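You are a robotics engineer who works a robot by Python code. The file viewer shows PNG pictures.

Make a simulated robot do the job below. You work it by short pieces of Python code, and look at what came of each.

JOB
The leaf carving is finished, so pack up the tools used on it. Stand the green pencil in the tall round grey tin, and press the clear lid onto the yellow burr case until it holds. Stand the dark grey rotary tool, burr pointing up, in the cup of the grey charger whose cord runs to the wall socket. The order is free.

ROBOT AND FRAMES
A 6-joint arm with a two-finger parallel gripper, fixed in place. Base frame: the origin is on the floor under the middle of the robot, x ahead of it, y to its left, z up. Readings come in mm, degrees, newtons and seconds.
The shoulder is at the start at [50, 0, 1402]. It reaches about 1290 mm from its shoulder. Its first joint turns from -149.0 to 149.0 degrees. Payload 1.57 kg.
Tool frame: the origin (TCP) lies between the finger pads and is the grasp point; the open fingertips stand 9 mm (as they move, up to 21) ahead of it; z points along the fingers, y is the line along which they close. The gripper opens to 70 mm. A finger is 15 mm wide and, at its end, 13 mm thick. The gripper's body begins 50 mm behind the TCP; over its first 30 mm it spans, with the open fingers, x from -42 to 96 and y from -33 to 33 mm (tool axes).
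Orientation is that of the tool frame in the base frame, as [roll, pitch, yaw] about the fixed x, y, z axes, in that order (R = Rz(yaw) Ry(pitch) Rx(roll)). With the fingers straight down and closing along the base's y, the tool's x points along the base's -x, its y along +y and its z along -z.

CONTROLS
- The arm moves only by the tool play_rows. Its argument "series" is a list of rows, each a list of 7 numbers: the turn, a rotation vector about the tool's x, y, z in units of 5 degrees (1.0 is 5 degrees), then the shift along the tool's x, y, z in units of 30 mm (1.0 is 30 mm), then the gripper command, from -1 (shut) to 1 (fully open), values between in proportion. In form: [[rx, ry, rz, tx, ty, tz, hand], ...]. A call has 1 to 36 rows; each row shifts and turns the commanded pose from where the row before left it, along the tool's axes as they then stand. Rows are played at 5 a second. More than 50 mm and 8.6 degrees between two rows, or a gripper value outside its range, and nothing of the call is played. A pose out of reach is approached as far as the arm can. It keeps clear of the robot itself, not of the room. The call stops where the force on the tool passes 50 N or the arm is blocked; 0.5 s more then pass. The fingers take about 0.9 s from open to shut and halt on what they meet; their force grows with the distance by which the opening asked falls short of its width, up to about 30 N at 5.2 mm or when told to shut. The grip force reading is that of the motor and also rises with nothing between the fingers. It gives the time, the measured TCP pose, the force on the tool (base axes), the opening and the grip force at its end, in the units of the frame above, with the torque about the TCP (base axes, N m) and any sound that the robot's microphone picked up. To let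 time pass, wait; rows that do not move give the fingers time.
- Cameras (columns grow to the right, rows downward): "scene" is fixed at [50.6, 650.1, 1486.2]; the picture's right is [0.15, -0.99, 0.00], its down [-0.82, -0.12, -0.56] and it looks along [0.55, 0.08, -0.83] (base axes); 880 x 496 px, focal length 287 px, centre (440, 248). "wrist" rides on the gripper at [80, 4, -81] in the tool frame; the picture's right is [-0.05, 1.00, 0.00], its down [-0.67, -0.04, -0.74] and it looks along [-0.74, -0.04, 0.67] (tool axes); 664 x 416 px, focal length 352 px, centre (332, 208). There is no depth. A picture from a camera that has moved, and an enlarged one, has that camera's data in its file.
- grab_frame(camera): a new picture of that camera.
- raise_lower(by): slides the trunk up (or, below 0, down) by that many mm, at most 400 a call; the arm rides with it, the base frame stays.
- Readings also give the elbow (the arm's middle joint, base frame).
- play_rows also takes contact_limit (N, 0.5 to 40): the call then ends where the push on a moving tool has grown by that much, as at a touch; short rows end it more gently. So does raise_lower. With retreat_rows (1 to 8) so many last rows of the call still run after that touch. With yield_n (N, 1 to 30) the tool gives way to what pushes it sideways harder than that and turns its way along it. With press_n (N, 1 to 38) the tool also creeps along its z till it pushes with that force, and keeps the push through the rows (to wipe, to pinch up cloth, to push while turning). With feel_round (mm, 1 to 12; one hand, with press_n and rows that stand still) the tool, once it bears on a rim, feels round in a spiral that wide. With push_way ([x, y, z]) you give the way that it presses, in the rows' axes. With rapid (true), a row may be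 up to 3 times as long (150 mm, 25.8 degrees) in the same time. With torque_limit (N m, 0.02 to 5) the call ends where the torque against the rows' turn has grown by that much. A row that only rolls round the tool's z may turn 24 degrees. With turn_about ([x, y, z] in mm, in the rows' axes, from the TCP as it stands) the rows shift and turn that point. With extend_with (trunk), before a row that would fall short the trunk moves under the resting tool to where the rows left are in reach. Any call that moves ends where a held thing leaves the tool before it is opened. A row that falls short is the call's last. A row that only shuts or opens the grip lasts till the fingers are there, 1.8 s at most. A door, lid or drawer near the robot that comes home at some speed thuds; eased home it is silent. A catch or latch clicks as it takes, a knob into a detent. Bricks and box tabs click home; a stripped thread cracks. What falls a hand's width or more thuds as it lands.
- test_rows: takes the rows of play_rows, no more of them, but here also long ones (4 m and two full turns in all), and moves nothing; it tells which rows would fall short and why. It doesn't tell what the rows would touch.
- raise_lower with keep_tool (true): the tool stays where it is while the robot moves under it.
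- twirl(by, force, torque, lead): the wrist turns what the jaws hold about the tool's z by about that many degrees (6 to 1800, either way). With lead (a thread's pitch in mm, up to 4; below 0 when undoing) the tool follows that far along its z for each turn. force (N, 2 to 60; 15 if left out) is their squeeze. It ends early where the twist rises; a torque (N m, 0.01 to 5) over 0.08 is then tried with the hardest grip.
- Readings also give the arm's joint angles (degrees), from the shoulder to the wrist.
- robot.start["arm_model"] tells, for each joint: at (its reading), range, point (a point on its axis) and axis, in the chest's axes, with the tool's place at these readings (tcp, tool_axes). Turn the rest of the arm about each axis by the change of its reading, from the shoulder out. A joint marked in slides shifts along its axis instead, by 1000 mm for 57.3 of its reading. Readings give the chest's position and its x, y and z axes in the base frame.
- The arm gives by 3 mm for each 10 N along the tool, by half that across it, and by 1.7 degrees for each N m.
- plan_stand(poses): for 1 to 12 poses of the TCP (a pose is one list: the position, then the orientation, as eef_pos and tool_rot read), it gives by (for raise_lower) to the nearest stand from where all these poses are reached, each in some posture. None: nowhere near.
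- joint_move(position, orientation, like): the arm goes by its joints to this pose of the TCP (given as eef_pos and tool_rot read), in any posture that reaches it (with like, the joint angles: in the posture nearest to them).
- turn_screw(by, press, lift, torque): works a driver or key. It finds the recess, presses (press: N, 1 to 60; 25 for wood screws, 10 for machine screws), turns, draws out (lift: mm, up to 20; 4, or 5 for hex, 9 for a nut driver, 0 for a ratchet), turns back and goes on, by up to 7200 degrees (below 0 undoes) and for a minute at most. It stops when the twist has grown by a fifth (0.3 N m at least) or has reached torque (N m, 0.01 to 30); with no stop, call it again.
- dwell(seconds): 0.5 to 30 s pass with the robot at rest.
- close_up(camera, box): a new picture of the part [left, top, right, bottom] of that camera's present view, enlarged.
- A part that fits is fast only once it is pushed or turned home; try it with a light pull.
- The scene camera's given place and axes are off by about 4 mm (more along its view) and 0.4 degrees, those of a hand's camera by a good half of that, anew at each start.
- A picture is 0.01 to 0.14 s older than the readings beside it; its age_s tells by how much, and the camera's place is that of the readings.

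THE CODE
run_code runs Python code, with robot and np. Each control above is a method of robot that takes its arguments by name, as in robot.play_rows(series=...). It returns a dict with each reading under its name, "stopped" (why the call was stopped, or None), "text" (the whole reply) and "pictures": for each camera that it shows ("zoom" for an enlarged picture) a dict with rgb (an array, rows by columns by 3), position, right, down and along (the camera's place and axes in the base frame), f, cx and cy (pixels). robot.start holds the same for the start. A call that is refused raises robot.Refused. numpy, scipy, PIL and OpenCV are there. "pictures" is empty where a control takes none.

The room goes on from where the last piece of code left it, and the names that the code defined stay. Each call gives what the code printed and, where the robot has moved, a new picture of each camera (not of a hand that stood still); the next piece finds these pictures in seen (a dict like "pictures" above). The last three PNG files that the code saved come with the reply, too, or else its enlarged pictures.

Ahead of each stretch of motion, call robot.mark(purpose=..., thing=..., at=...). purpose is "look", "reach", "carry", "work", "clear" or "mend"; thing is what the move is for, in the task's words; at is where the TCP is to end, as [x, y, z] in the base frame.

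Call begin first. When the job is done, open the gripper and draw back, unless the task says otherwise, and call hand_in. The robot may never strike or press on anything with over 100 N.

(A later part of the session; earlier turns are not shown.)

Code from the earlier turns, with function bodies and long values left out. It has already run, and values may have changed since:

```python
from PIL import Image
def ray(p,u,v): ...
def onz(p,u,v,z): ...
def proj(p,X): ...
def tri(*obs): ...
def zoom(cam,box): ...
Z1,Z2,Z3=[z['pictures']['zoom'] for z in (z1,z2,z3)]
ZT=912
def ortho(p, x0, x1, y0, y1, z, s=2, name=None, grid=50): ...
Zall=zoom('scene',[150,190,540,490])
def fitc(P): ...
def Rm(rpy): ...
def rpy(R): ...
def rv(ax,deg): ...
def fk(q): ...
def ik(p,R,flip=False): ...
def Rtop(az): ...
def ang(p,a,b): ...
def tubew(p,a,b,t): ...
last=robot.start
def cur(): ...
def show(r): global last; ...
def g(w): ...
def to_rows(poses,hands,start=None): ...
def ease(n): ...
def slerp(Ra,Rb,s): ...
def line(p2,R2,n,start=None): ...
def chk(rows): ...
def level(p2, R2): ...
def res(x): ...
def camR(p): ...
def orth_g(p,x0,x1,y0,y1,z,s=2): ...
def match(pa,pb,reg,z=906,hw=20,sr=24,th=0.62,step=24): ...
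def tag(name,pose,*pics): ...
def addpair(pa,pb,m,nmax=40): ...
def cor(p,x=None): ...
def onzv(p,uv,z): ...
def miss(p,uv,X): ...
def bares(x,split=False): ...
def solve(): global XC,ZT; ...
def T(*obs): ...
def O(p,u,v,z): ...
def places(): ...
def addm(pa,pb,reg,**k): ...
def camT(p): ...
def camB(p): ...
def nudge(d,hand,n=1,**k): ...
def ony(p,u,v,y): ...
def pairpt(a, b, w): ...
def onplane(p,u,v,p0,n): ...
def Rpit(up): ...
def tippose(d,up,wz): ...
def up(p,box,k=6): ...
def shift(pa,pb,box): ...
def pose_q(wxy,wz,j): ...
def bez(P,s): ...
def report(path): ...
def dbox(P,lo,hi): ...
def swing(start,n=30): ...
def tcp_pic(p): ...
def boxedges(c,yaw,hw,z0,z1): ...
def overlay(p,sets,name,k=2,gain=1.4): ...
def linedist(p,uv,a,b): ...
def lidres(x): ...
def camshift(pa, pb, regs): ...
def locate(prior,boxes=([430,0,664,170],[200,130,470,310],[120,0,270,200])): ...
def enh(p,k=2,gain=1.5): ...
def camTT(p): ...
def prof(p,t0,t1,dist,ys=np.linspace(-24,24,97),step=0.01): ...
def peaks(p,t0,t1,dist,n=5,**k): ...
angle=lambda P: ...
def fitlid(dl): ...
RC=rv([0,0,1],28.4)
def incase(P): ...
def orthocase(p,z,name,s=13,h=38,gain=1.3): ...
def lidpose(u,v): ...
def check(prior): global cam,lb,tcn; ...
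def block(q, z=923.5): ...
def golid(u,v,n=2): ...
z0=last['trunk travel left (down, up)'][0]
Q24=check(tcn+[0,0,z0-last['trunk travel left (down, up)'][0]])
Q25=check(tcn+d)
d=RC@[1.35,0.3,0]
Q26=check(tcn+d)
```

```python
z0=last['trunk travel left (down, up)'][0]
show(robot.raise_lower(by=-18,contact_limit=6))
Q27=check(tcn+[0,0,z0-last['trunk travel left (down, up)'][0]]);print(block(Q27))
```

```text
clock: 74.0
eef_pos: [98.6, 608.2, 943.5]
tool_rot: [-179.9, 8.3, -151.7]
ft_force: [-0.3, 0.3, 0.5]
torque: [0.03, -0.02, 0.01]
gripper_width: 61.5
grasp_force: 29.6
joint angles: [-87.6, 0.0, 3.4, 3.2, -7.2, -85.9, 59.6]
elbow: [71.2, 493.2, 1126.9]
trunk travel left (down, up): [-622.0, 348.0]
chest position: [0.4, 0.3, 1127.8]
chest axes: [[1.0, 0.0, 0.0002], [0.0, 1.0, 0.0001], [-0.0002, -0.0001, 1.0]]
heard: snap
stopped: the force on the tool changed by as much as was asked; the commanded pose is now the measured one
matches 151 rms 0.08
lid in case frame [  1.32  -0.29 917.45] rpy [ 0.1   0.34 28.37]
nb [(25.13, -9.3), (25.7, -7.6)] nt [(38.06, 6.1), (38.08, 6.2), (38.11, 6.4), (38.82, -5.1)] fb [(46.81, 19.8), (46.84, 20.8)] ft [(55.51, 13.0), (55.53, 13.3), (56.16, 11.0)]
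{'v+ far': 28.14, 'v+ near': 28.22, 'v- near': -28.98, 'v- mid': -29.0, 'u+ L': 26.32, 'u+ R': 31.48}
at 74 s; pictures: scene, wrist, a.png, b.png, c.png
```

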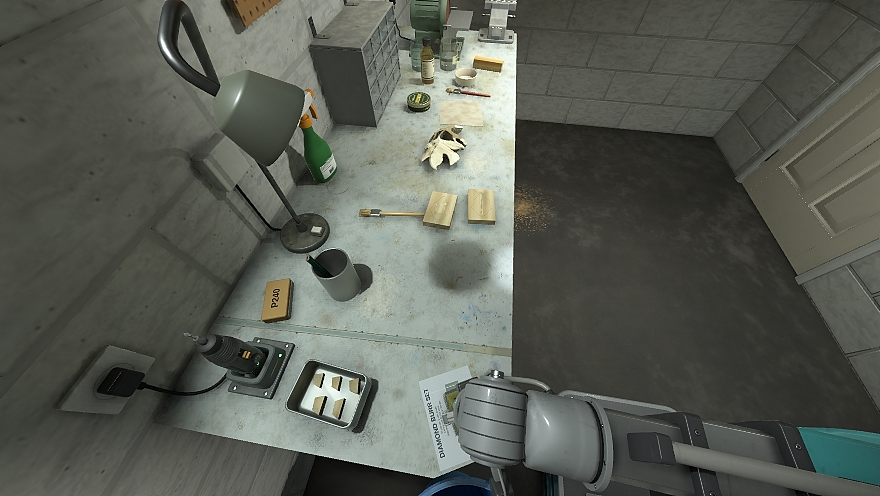

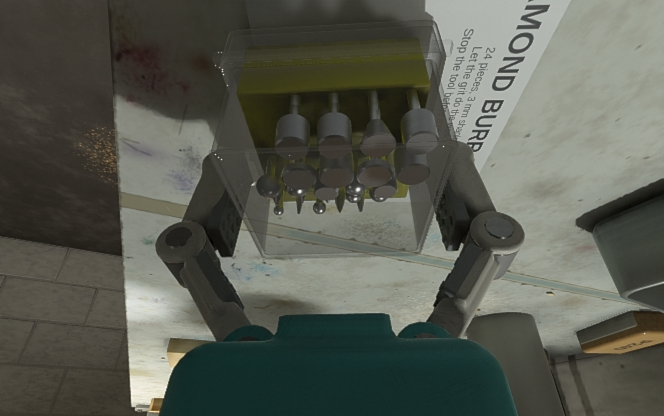

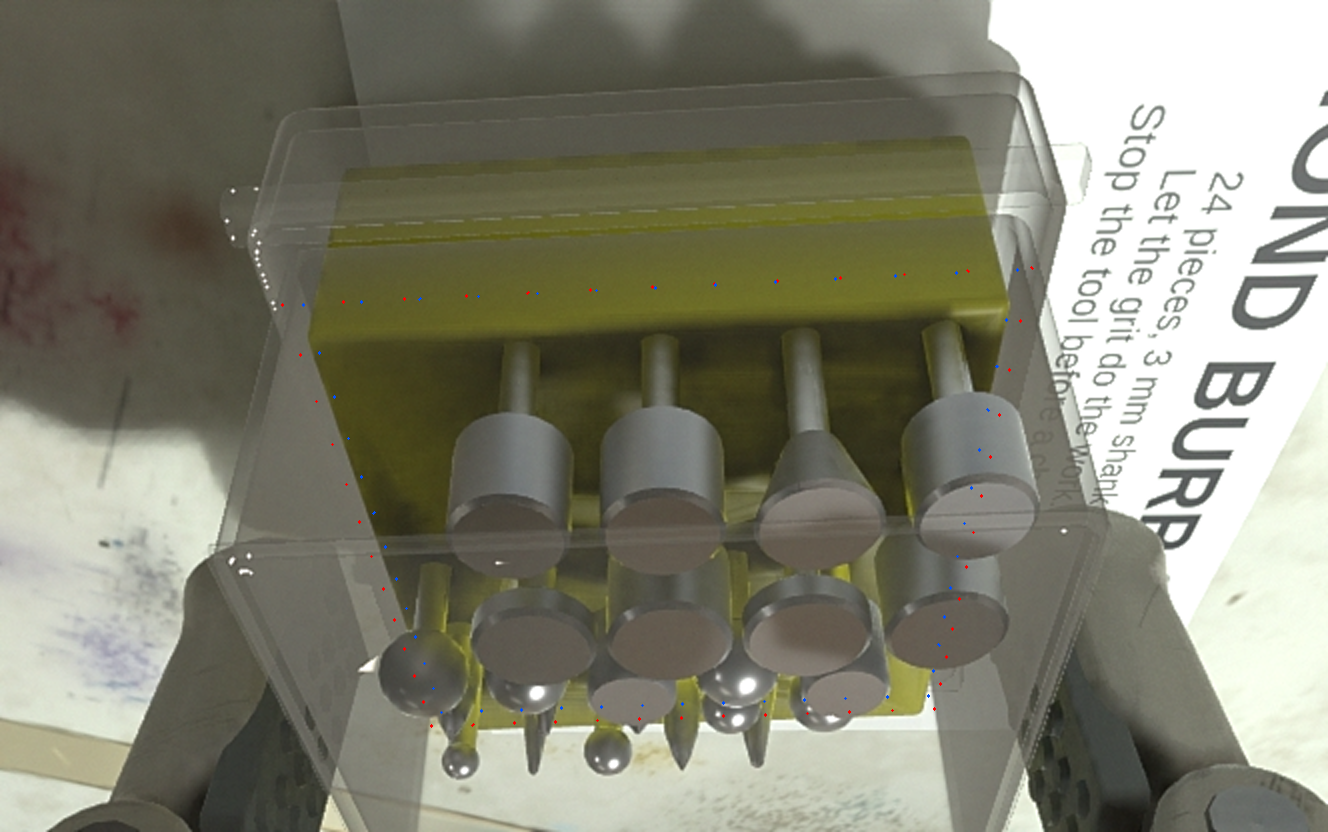

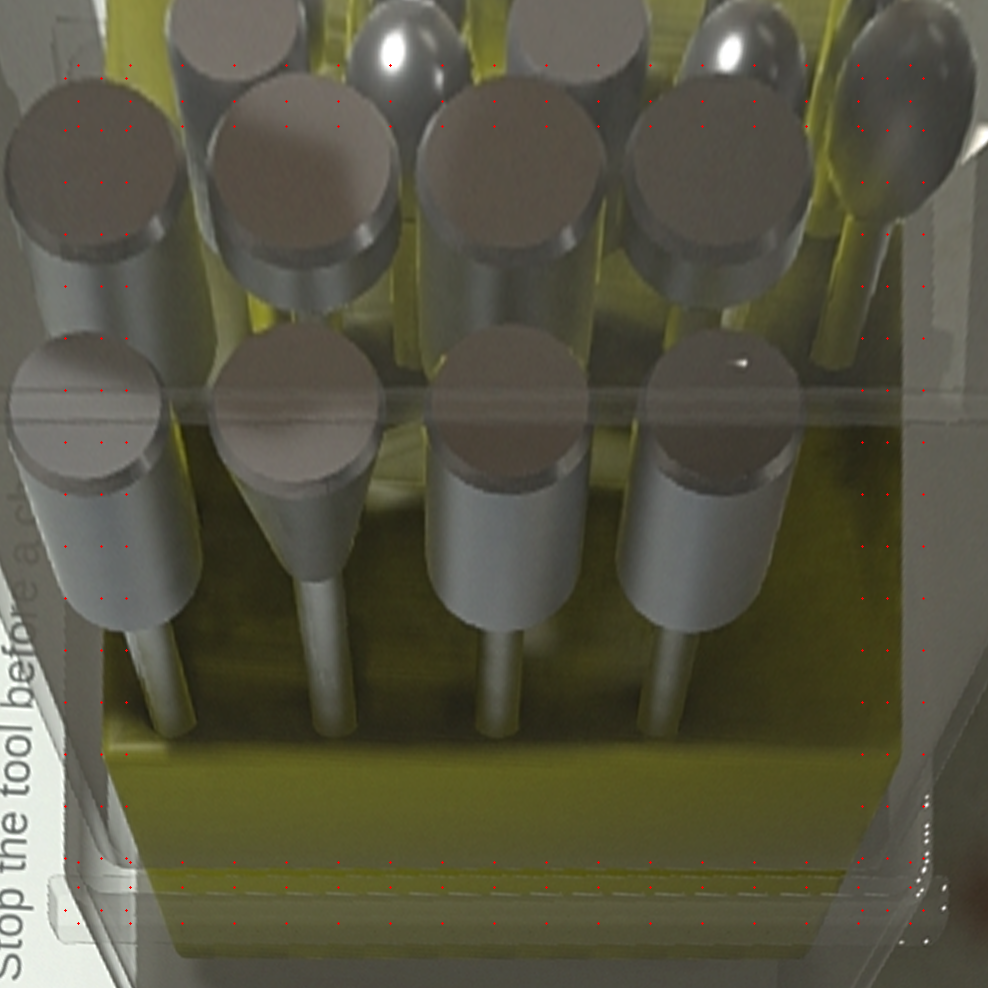

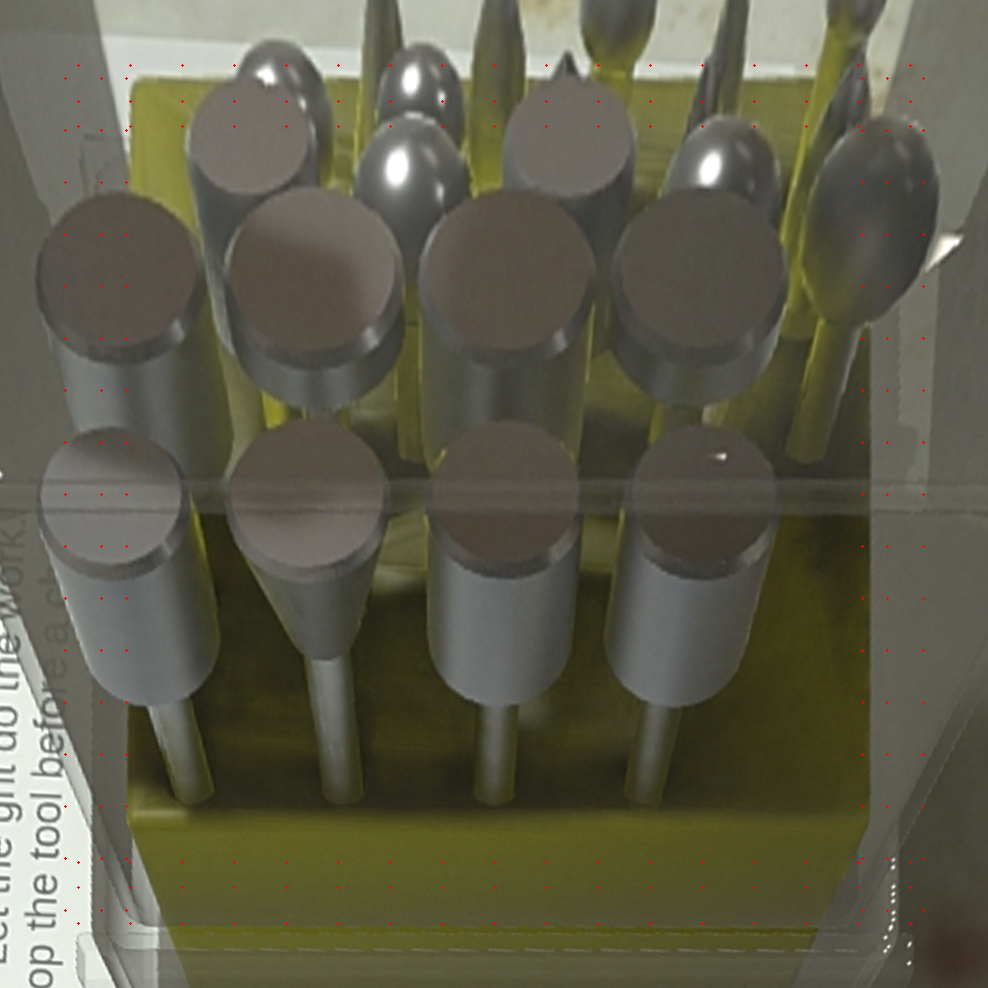

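```python
robot.mark(purpose='work',thing='clear lid onto the yellow burr case',at=[99,608,939])
z0=last['trunk travel left (down, up)'][0]
show(robot.raise_lower(by=-6.5,contact_limit=24))
Q28=check(tcn+[0,0,-2.5]);print(block(Q28))
print('case against the hand, px',shift(Q27,Q28,(110,50,200,170)),shift(Q27,Q28,(220,160,520,290)))
```

```text
clock: 75.4
eef_pos: [99.0, 605.9, 940.7]
tool_rot: [-179.7, 8.5, -151.7]
ft_force: [1.0, -2.5, 10.2]
torque: [-0.03, -0.02, 0.0]
gripper_width: 61.5
grasp_force: 30.0
joint angles: [-87.7, 0.0, 3.4, 3.2, -7.6, -85.9, 59.7]
elbow: [72.1, 491.4, 1121.9]
trunk travel left (down, up): [-619.0, 351.0]
chest position: [0.6, 0.8, 1123.3]
chest axes: [[1.0, 0.0, 0.0001], [0.0, 1.0, 0.0007], [-0.0001, -0.0007, 1.0]]
stopped: the force on the tool changed by as much as was asked; the commanded pose is now the measured one
matches 118 rms 0.1
lid in case frame [  0.7   -1.98 915.08] rpy [-0.1   0.14 28.34]
nb [(25.96, -12.3), (26.11, 10.2)] nt [(38.48, 6.3), (38.52, 5.8), (38.58, 4.2), (39.26, -5.5)] fb [(45.22, 4.4), (45.32, 3.1)] ft [(55.87, 13.6), (55.89, 12.8), (56.5, 10.7)]
{'v+ far': 26.02, 'v+ near': 26.3, 'v- near': -30.06, 'v- mid': -30.08, 'u+ L': 30.12, 'u+ R': 29.96}
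case against the hand, px (array([-0.12,  3.62]), 0.64) (array([0.88, 4.  ]), 0.68)
at 76 s; pictures: scene, wrist, a.png, b.png, c.png
```

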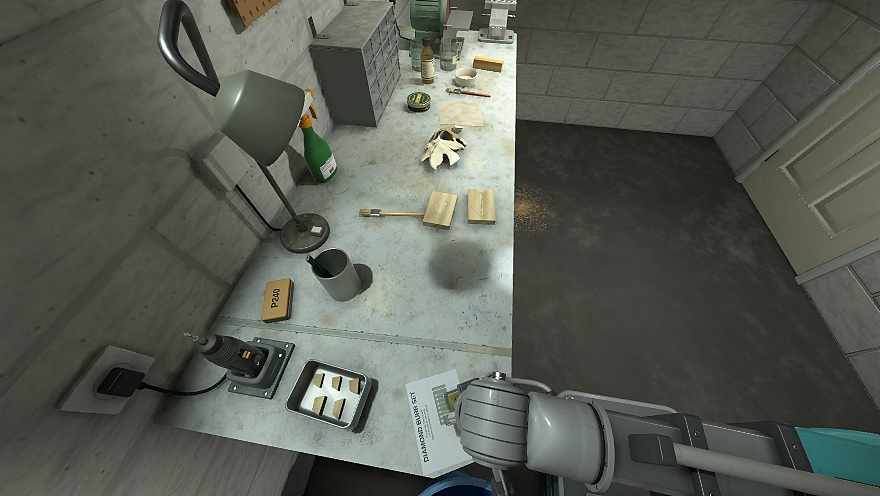

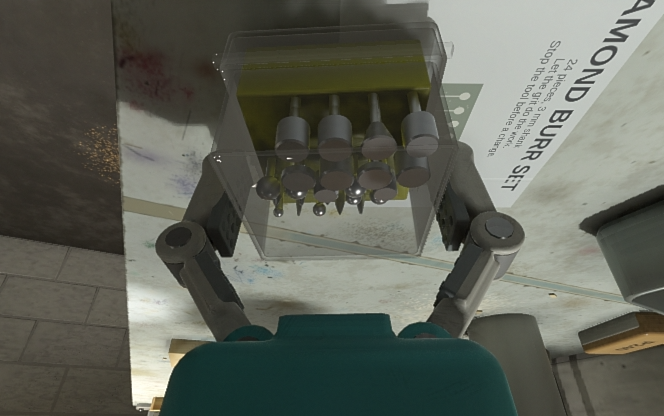

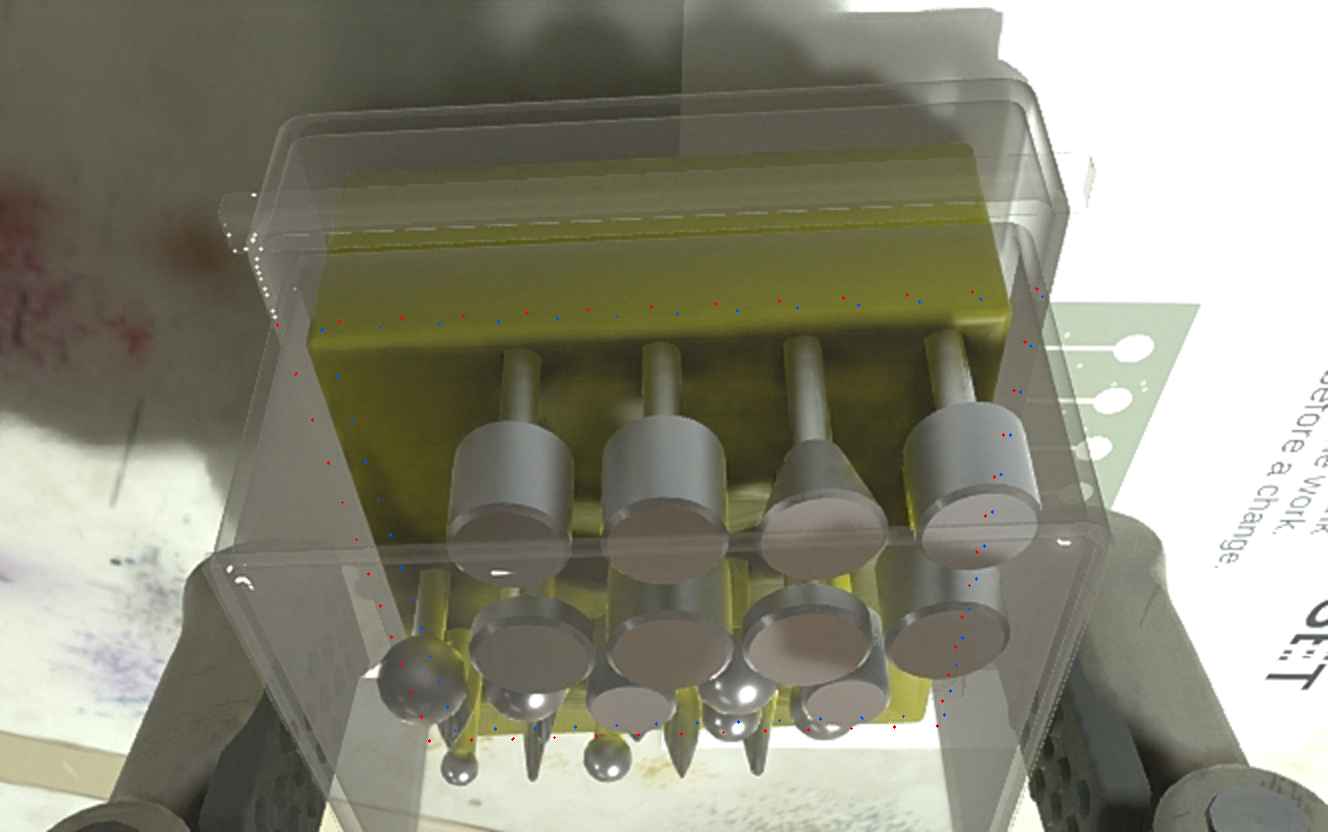

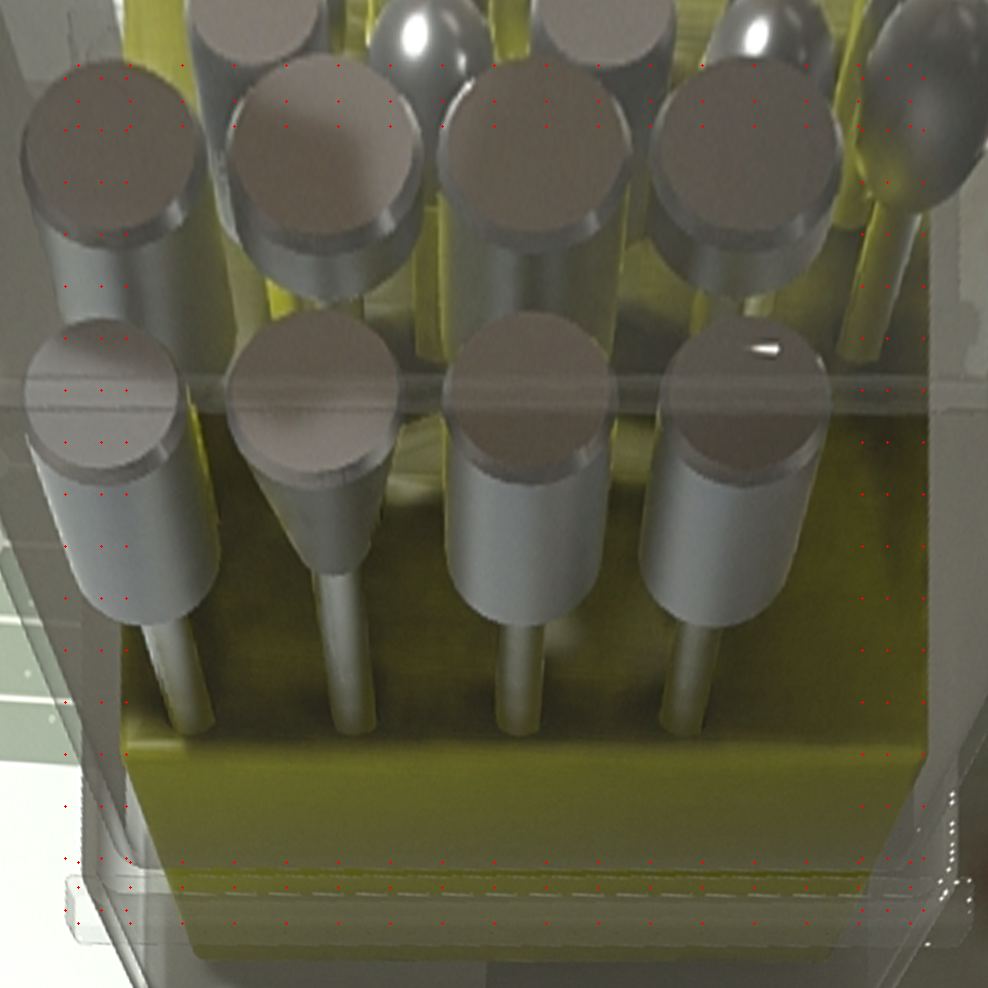

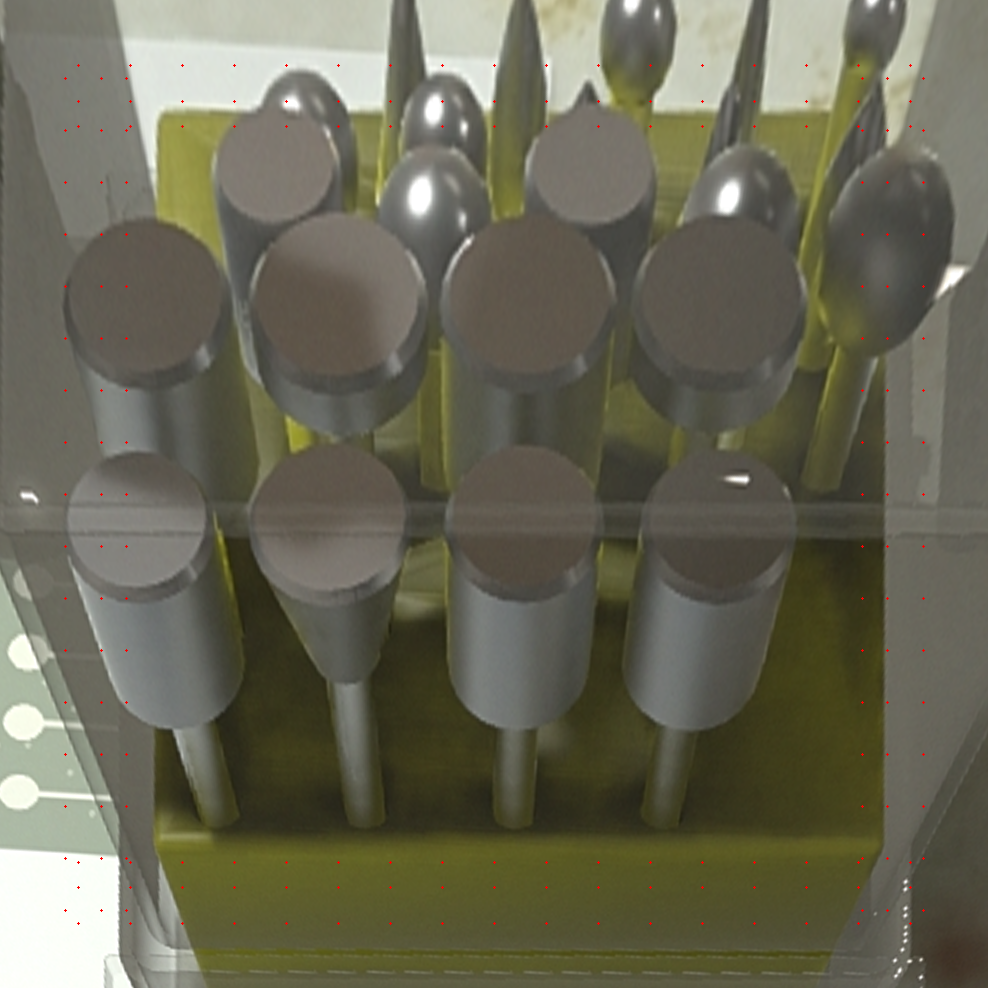

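```python
Z2b=zoom('scene',[400,350,530,480])
a=ortho(cor(Z2),-20,200,520,760,ZT,3,None,20);b=ortho(cor(Z2b),-20,200,520,760,ZT,3,None,20)
Image.fromarray(np.hstack([a,b])).save('a.png')
```

```text
at 76 s; pictures: a.png
```

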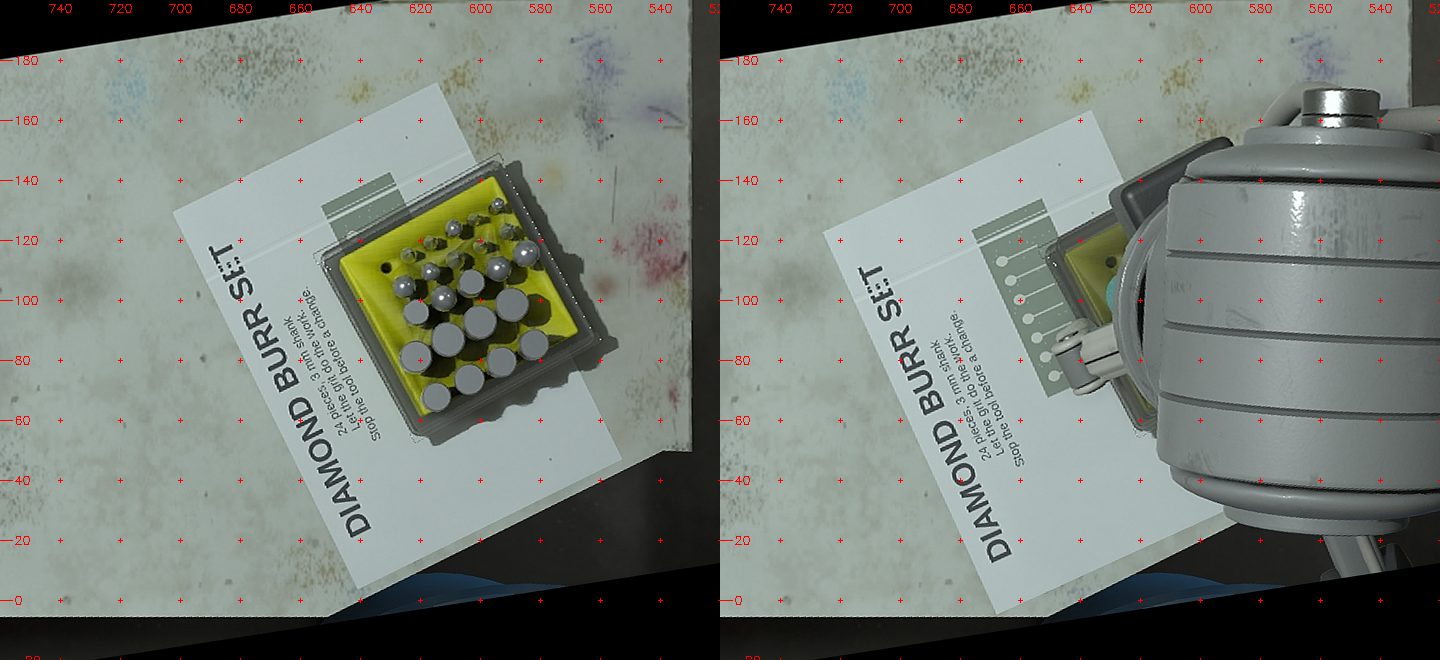

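```python
robot.mark(purpose='work',thing='clear lid (light pull to check that it holds)',at=[99,608,945])
tc28=tcn.copy()
show(robot.raise_lower(by=6.5))
def locate2(prior):
    return locate(prior,boxes=([480,100,664,300],[200,200,470,310],[100,0,230,200]))
tcn,cam=locate2(tc28+[0,1.5,4.5]);print('TCP',tcn,'rise',tcn-tc28)
Q29=dict(zoom('wrist',[190,0,480,230]));Q29.update(cam)
print('case against the hand, px',shift(Q28,Q29,(160,70,500,170)),shift(Q28,Q29,(220,160,520,290)))
for z in (923.5,925.5,927.5,929.5): print(z,block(Q29,z))
Z2c=zoom('scene',[400,350,530,480])
b=ortho(cor(Z2c),-20,200,520,760,ZT,3,None,20);Image.fromarray(np.hstack([a,b])).save('a.png')
Image.fromarray(np.vstack([enh(Q28,1),enh(Q29,1)])).save('b.png')
```

```text
clock: 77.0
eef_pos: [100.2, 607.6, 945.7]
tool_rot: [-179.8, 8.5, -151.7]
ft_force: [-0.4, 0.4, -1.0]
torque: [0.02, 0.04, 0.01]
gripper_width: 61.5
grasp_force: 29.2
joint angles: [-87.7, 0.0, 3.4, 3.2, -7.5, -85.7, 59.7]
elbow: [70.6, 497.4, 1131.8]
trunk travel left (down, up): [-626.0, 344.0]
chest position: [0.6, 0.4, 1130.0]
chest axes: [[1.0, 0.0, 0.0], [0.0, 1.0, -0.0002], [0.0, 0.0002, 1.0]]
matches 24 rms 0.06
TCP [ 98.54 607.99 946.39] rise [-0.03  1.87  6.54]
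case against the hand, px (array([0.12, 0.  ]), 0.73) (array([-0.75, -0.12]), 0.86)
923.5 {'v+ far': 29.62, 'v+ near': 27.82, 'v- near': -29.72, 'v- mid': -30.82, 'u+ L': 26.96, 'u+ R': 29.8}
925.5 {'v+ far': 29.1, 'v+ near': 27.88, 'v- near': -29.9, 'v- mid': -30.04, 'u+ L': 28.72, 'u+ R': 27.06}
927.5 {'v+ far': 25.8, 'v+ near': 27.96, 'v- near': -29.24, 'v- mid': -29.3, 'u+ L': 25.98, 'u+ R': 25.68}
929.5 {'v+ far': 27.92, 'v+ near': 28.04, 'v- near': -28.5, 'v- mid': -28.54, 'u+ L': 31.36, 'u+ R': 31.32}
at 77 s; pictures: scene, wrist, a.png, b.png
```

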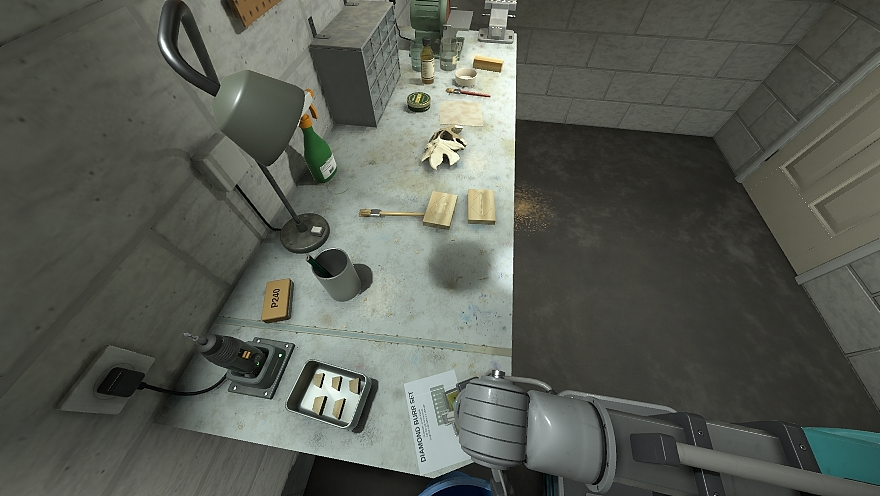

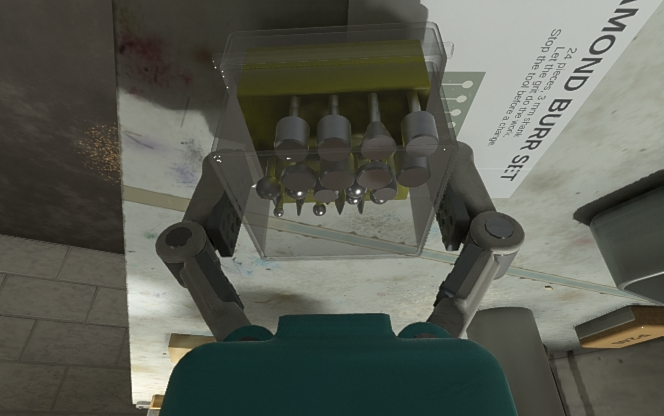

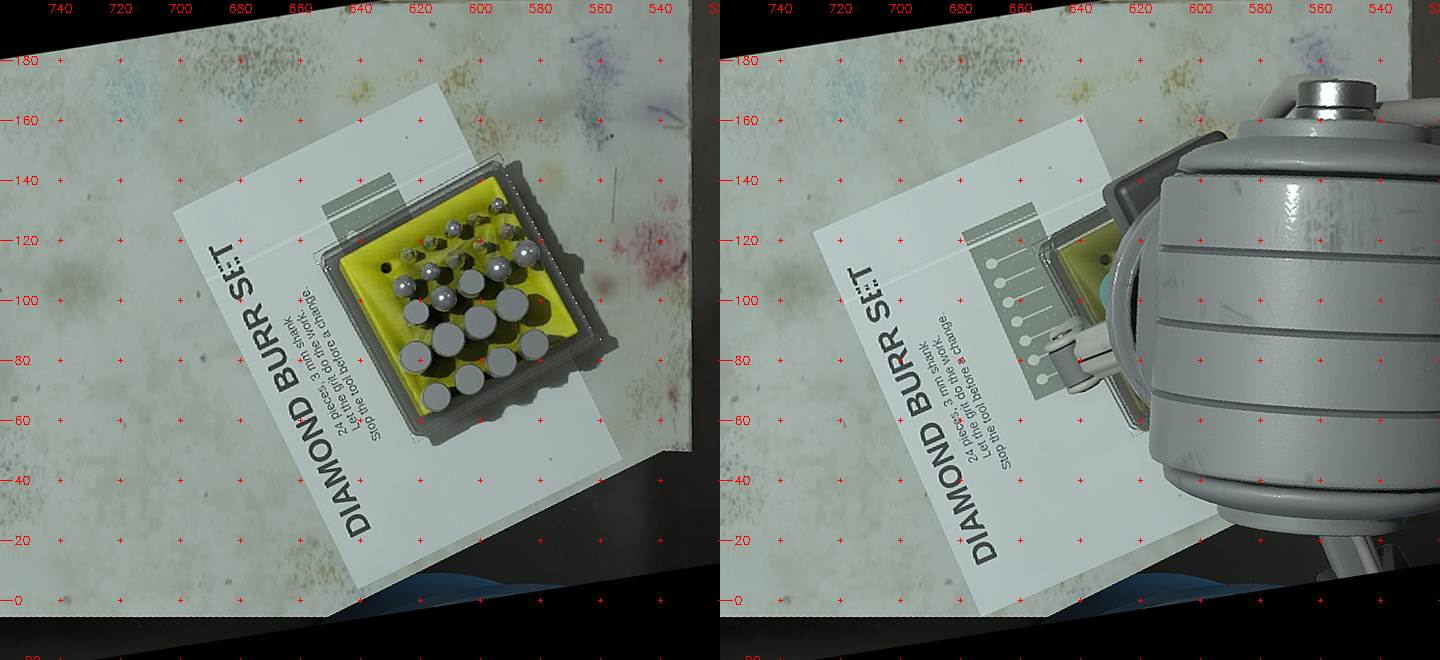

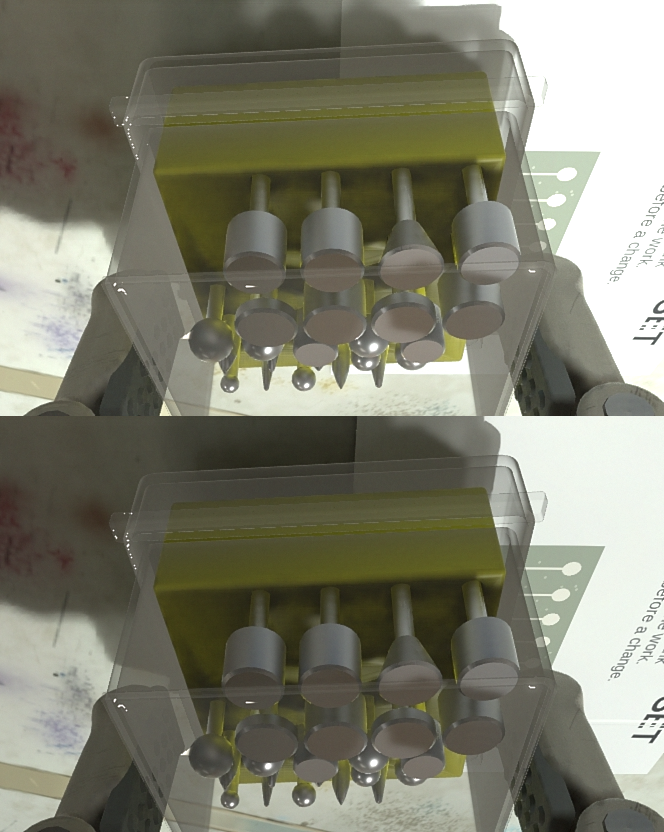

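```python
robot.mark(purpose='carry',thing='yellow burr case with its lid',at=[99,608,941])
show(robot.raise_lower(by=-5.3))
robot.mark(purpose='clear',thing='clear lid',at=[99,608,941])
show(robot.play_rows(series=[[0,0,0,0,0,0,1]]))
Z2d=zoom('scene',[400,350,530,480])
print('leaflet shift px',shift(Z2c,Z2d,(215,190,310,420)))
```

```text
clock: 77.9
eef_pos: [98.7, 607.1, 941.6]
tool_rot: [-179.8, 8.5, -151.7]
ft_force: [-0.2, -0.7, -0.5]
torque: [-0.01, 0.0, 0.03]
gripper_width: 61.5
grasp_force: 29.4
joint angles: [-87.7, 0.0, 3.4, 3.2, -7.5, -85.7, 59.7]
elbow: [70.6, 495.5, 1123.7]
trunk travel left (down, up): [-621.0, 349.0]
chest position: [-0.1, -0.6, 1125.6]
chest axes: [[1.0, 0.0, 0.0001], [0.0, 1.0, -0.0001], [-0.0001, 0.0001, 1.0]]
clock: 78.4
eef_pos: [98.8, 608.1, 942.2]
tool_rot: [-179.8, 8.5, -151.7]
ft_force: [-0.6, 1.1, -0.8]
mean force: [-0.32, 0.29, -0.16]
torque: [0.01, 0.0, -0.01]
gripper_width: 70.0
grasp_force: 0.0
joint angles: [-87.7, 0.0, 3.4, 3.2, -7.5, -85.7, 59.7]
elbow: [69.9, 493.2, 1125.2]
joints allow a turn about the tool's z of: [110.0, -230.0]
trunk travel left (down, up): [-621.0, 349.0]
chest position: [-1.4, -0.7, 1125.8]
chest axes: [[1.0, 0.0, 0.0001], [0.0, 1.0, -0.0001], [-0.0001, 0.0001, 1.0]]
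leaflet shift px (array([0.  , 0.12]), 0.99)
at 78 s; pictures: scene, wrist, 246_zoom.png
```

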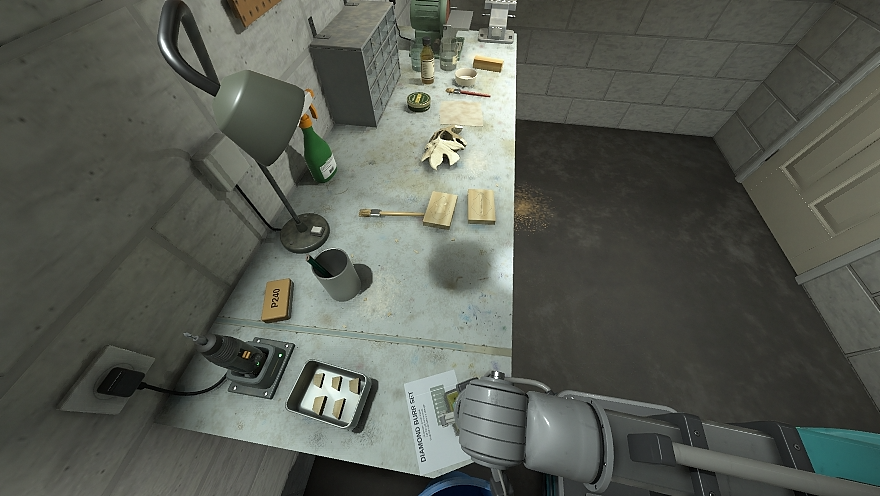

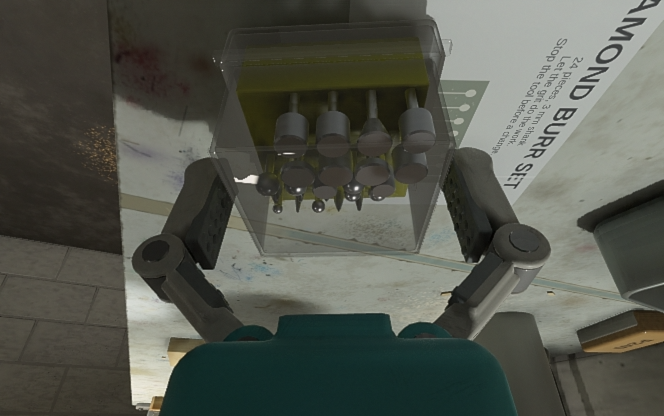

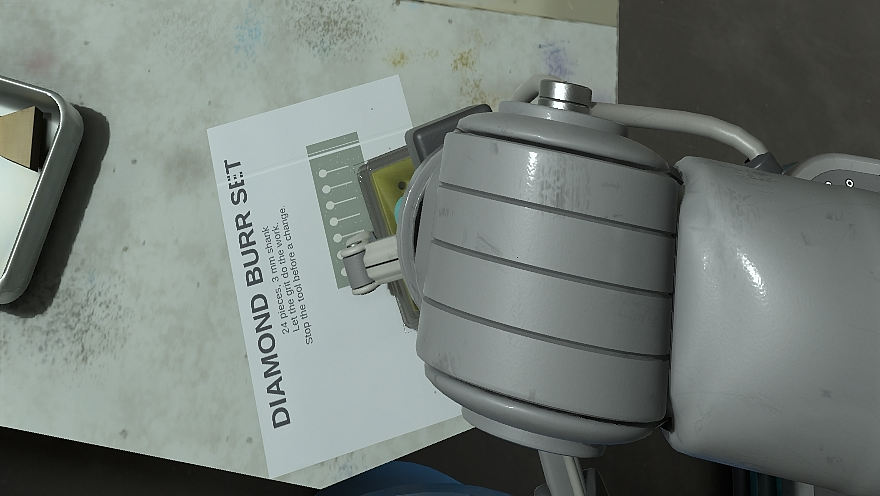

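```python
Wfin=zoom('wrist',[180,0,490,275])
robot.mark(purpose='clear',thing='yellow burr case',at=[99,608,1062])
show(robot.raise_lower(by=120))
Z2e=zoom('scene',[400,350,530,480])
print('leaflet shift px',shift(Z2d,Z2e,(200,120,260,200)))
Zall2=zoom('scene',[150,190,540,490])
Image.fromarray(np.vstack([Zall['rgb'],Zall2['rgb']])).save('a.png')
Image.fromarray(enh(Wfin,2,1.5)).save('b.png')
Image.fromarray(zoom('scene',[170,235,380,410])['rgb']).save('c.png')
```

```text
clock: 80.3
eef_pos: [98.9, 608.7, 1060.8]
tool_rot: [-179.8, 8.5, -151.7]
ft_force: [-0.4, 0.4, -0.3]
torque: [0.01, 0.0, 0.01]
gripper_width: 70.0
grasp_force: 0.0
joint angles: [-87.6, 0.0, 3.4, 3.2, -7.5, -85.8, 59.7]
elbow: [70.8, 494.4, 1245.7]
trunk travel left (down, up): [-741.0, 229.0]
chest position: [0.1, -0.4, 1245.5]
chest axes: [[1.0, 0.0, 0.0001], [0.0, 1.0, -0.0001], [-0.0001, 0.0001, 1.0]]
leaflet shift px (array([0., 0.]), 1.0)
at 80 s; pictures: scene, wrist, a.png, b.png, c.png
```

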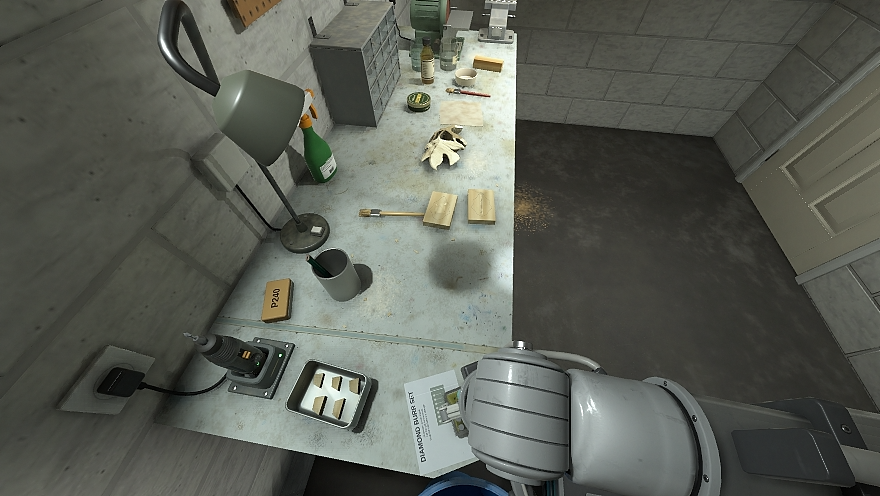

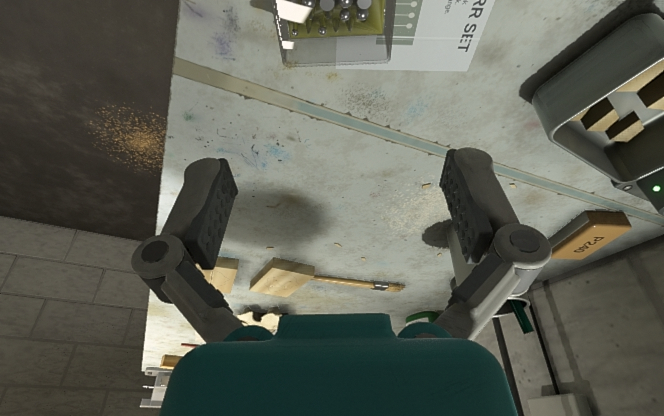

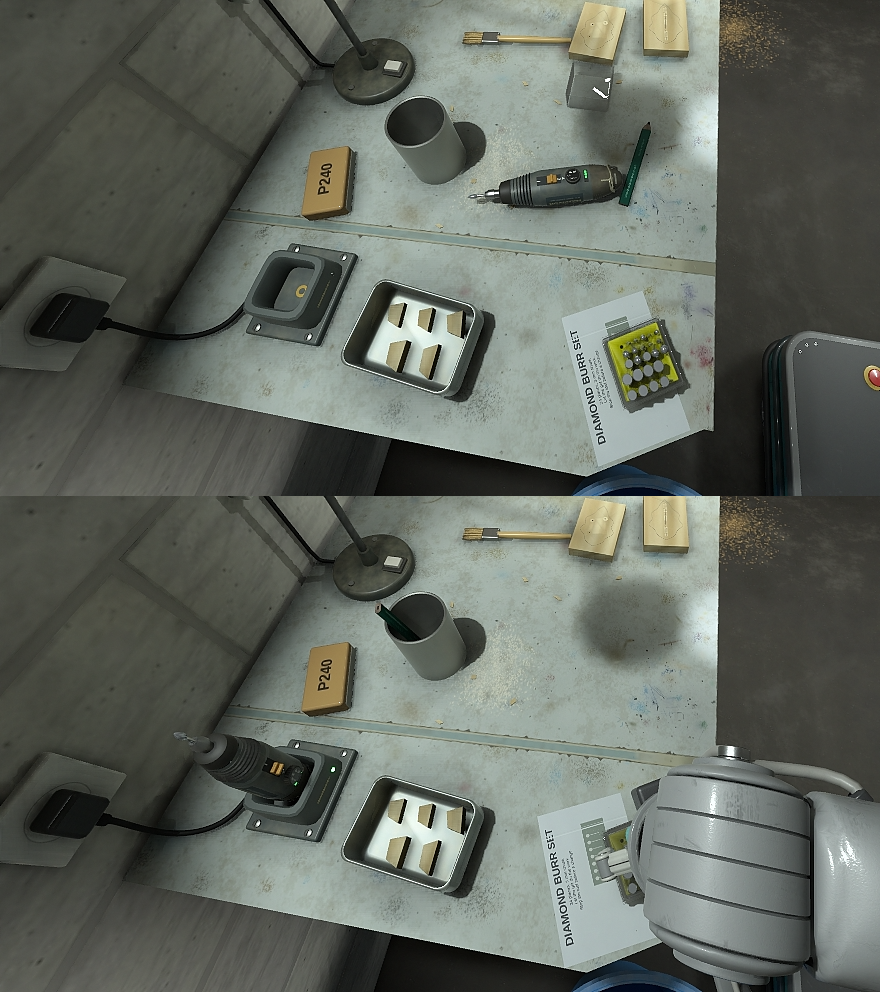

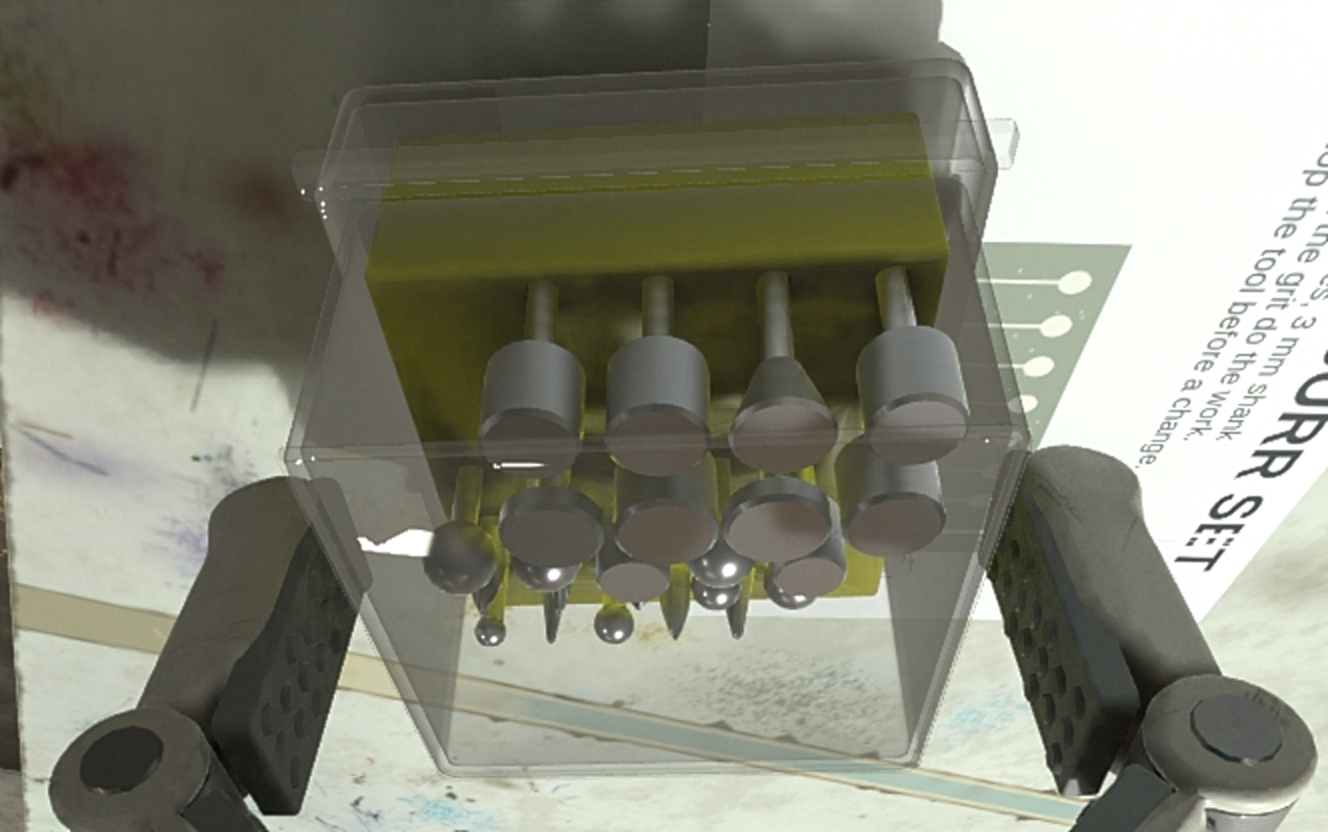

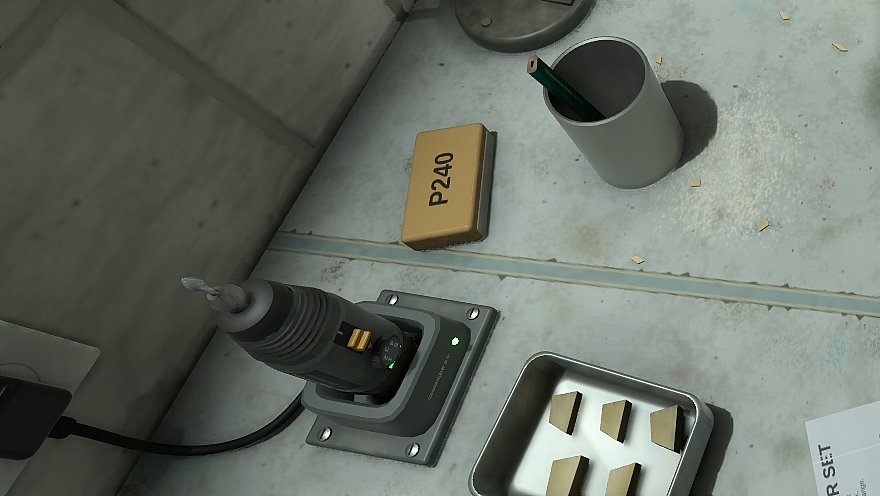

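Request:
hand_in()

```text
Handed in.
```

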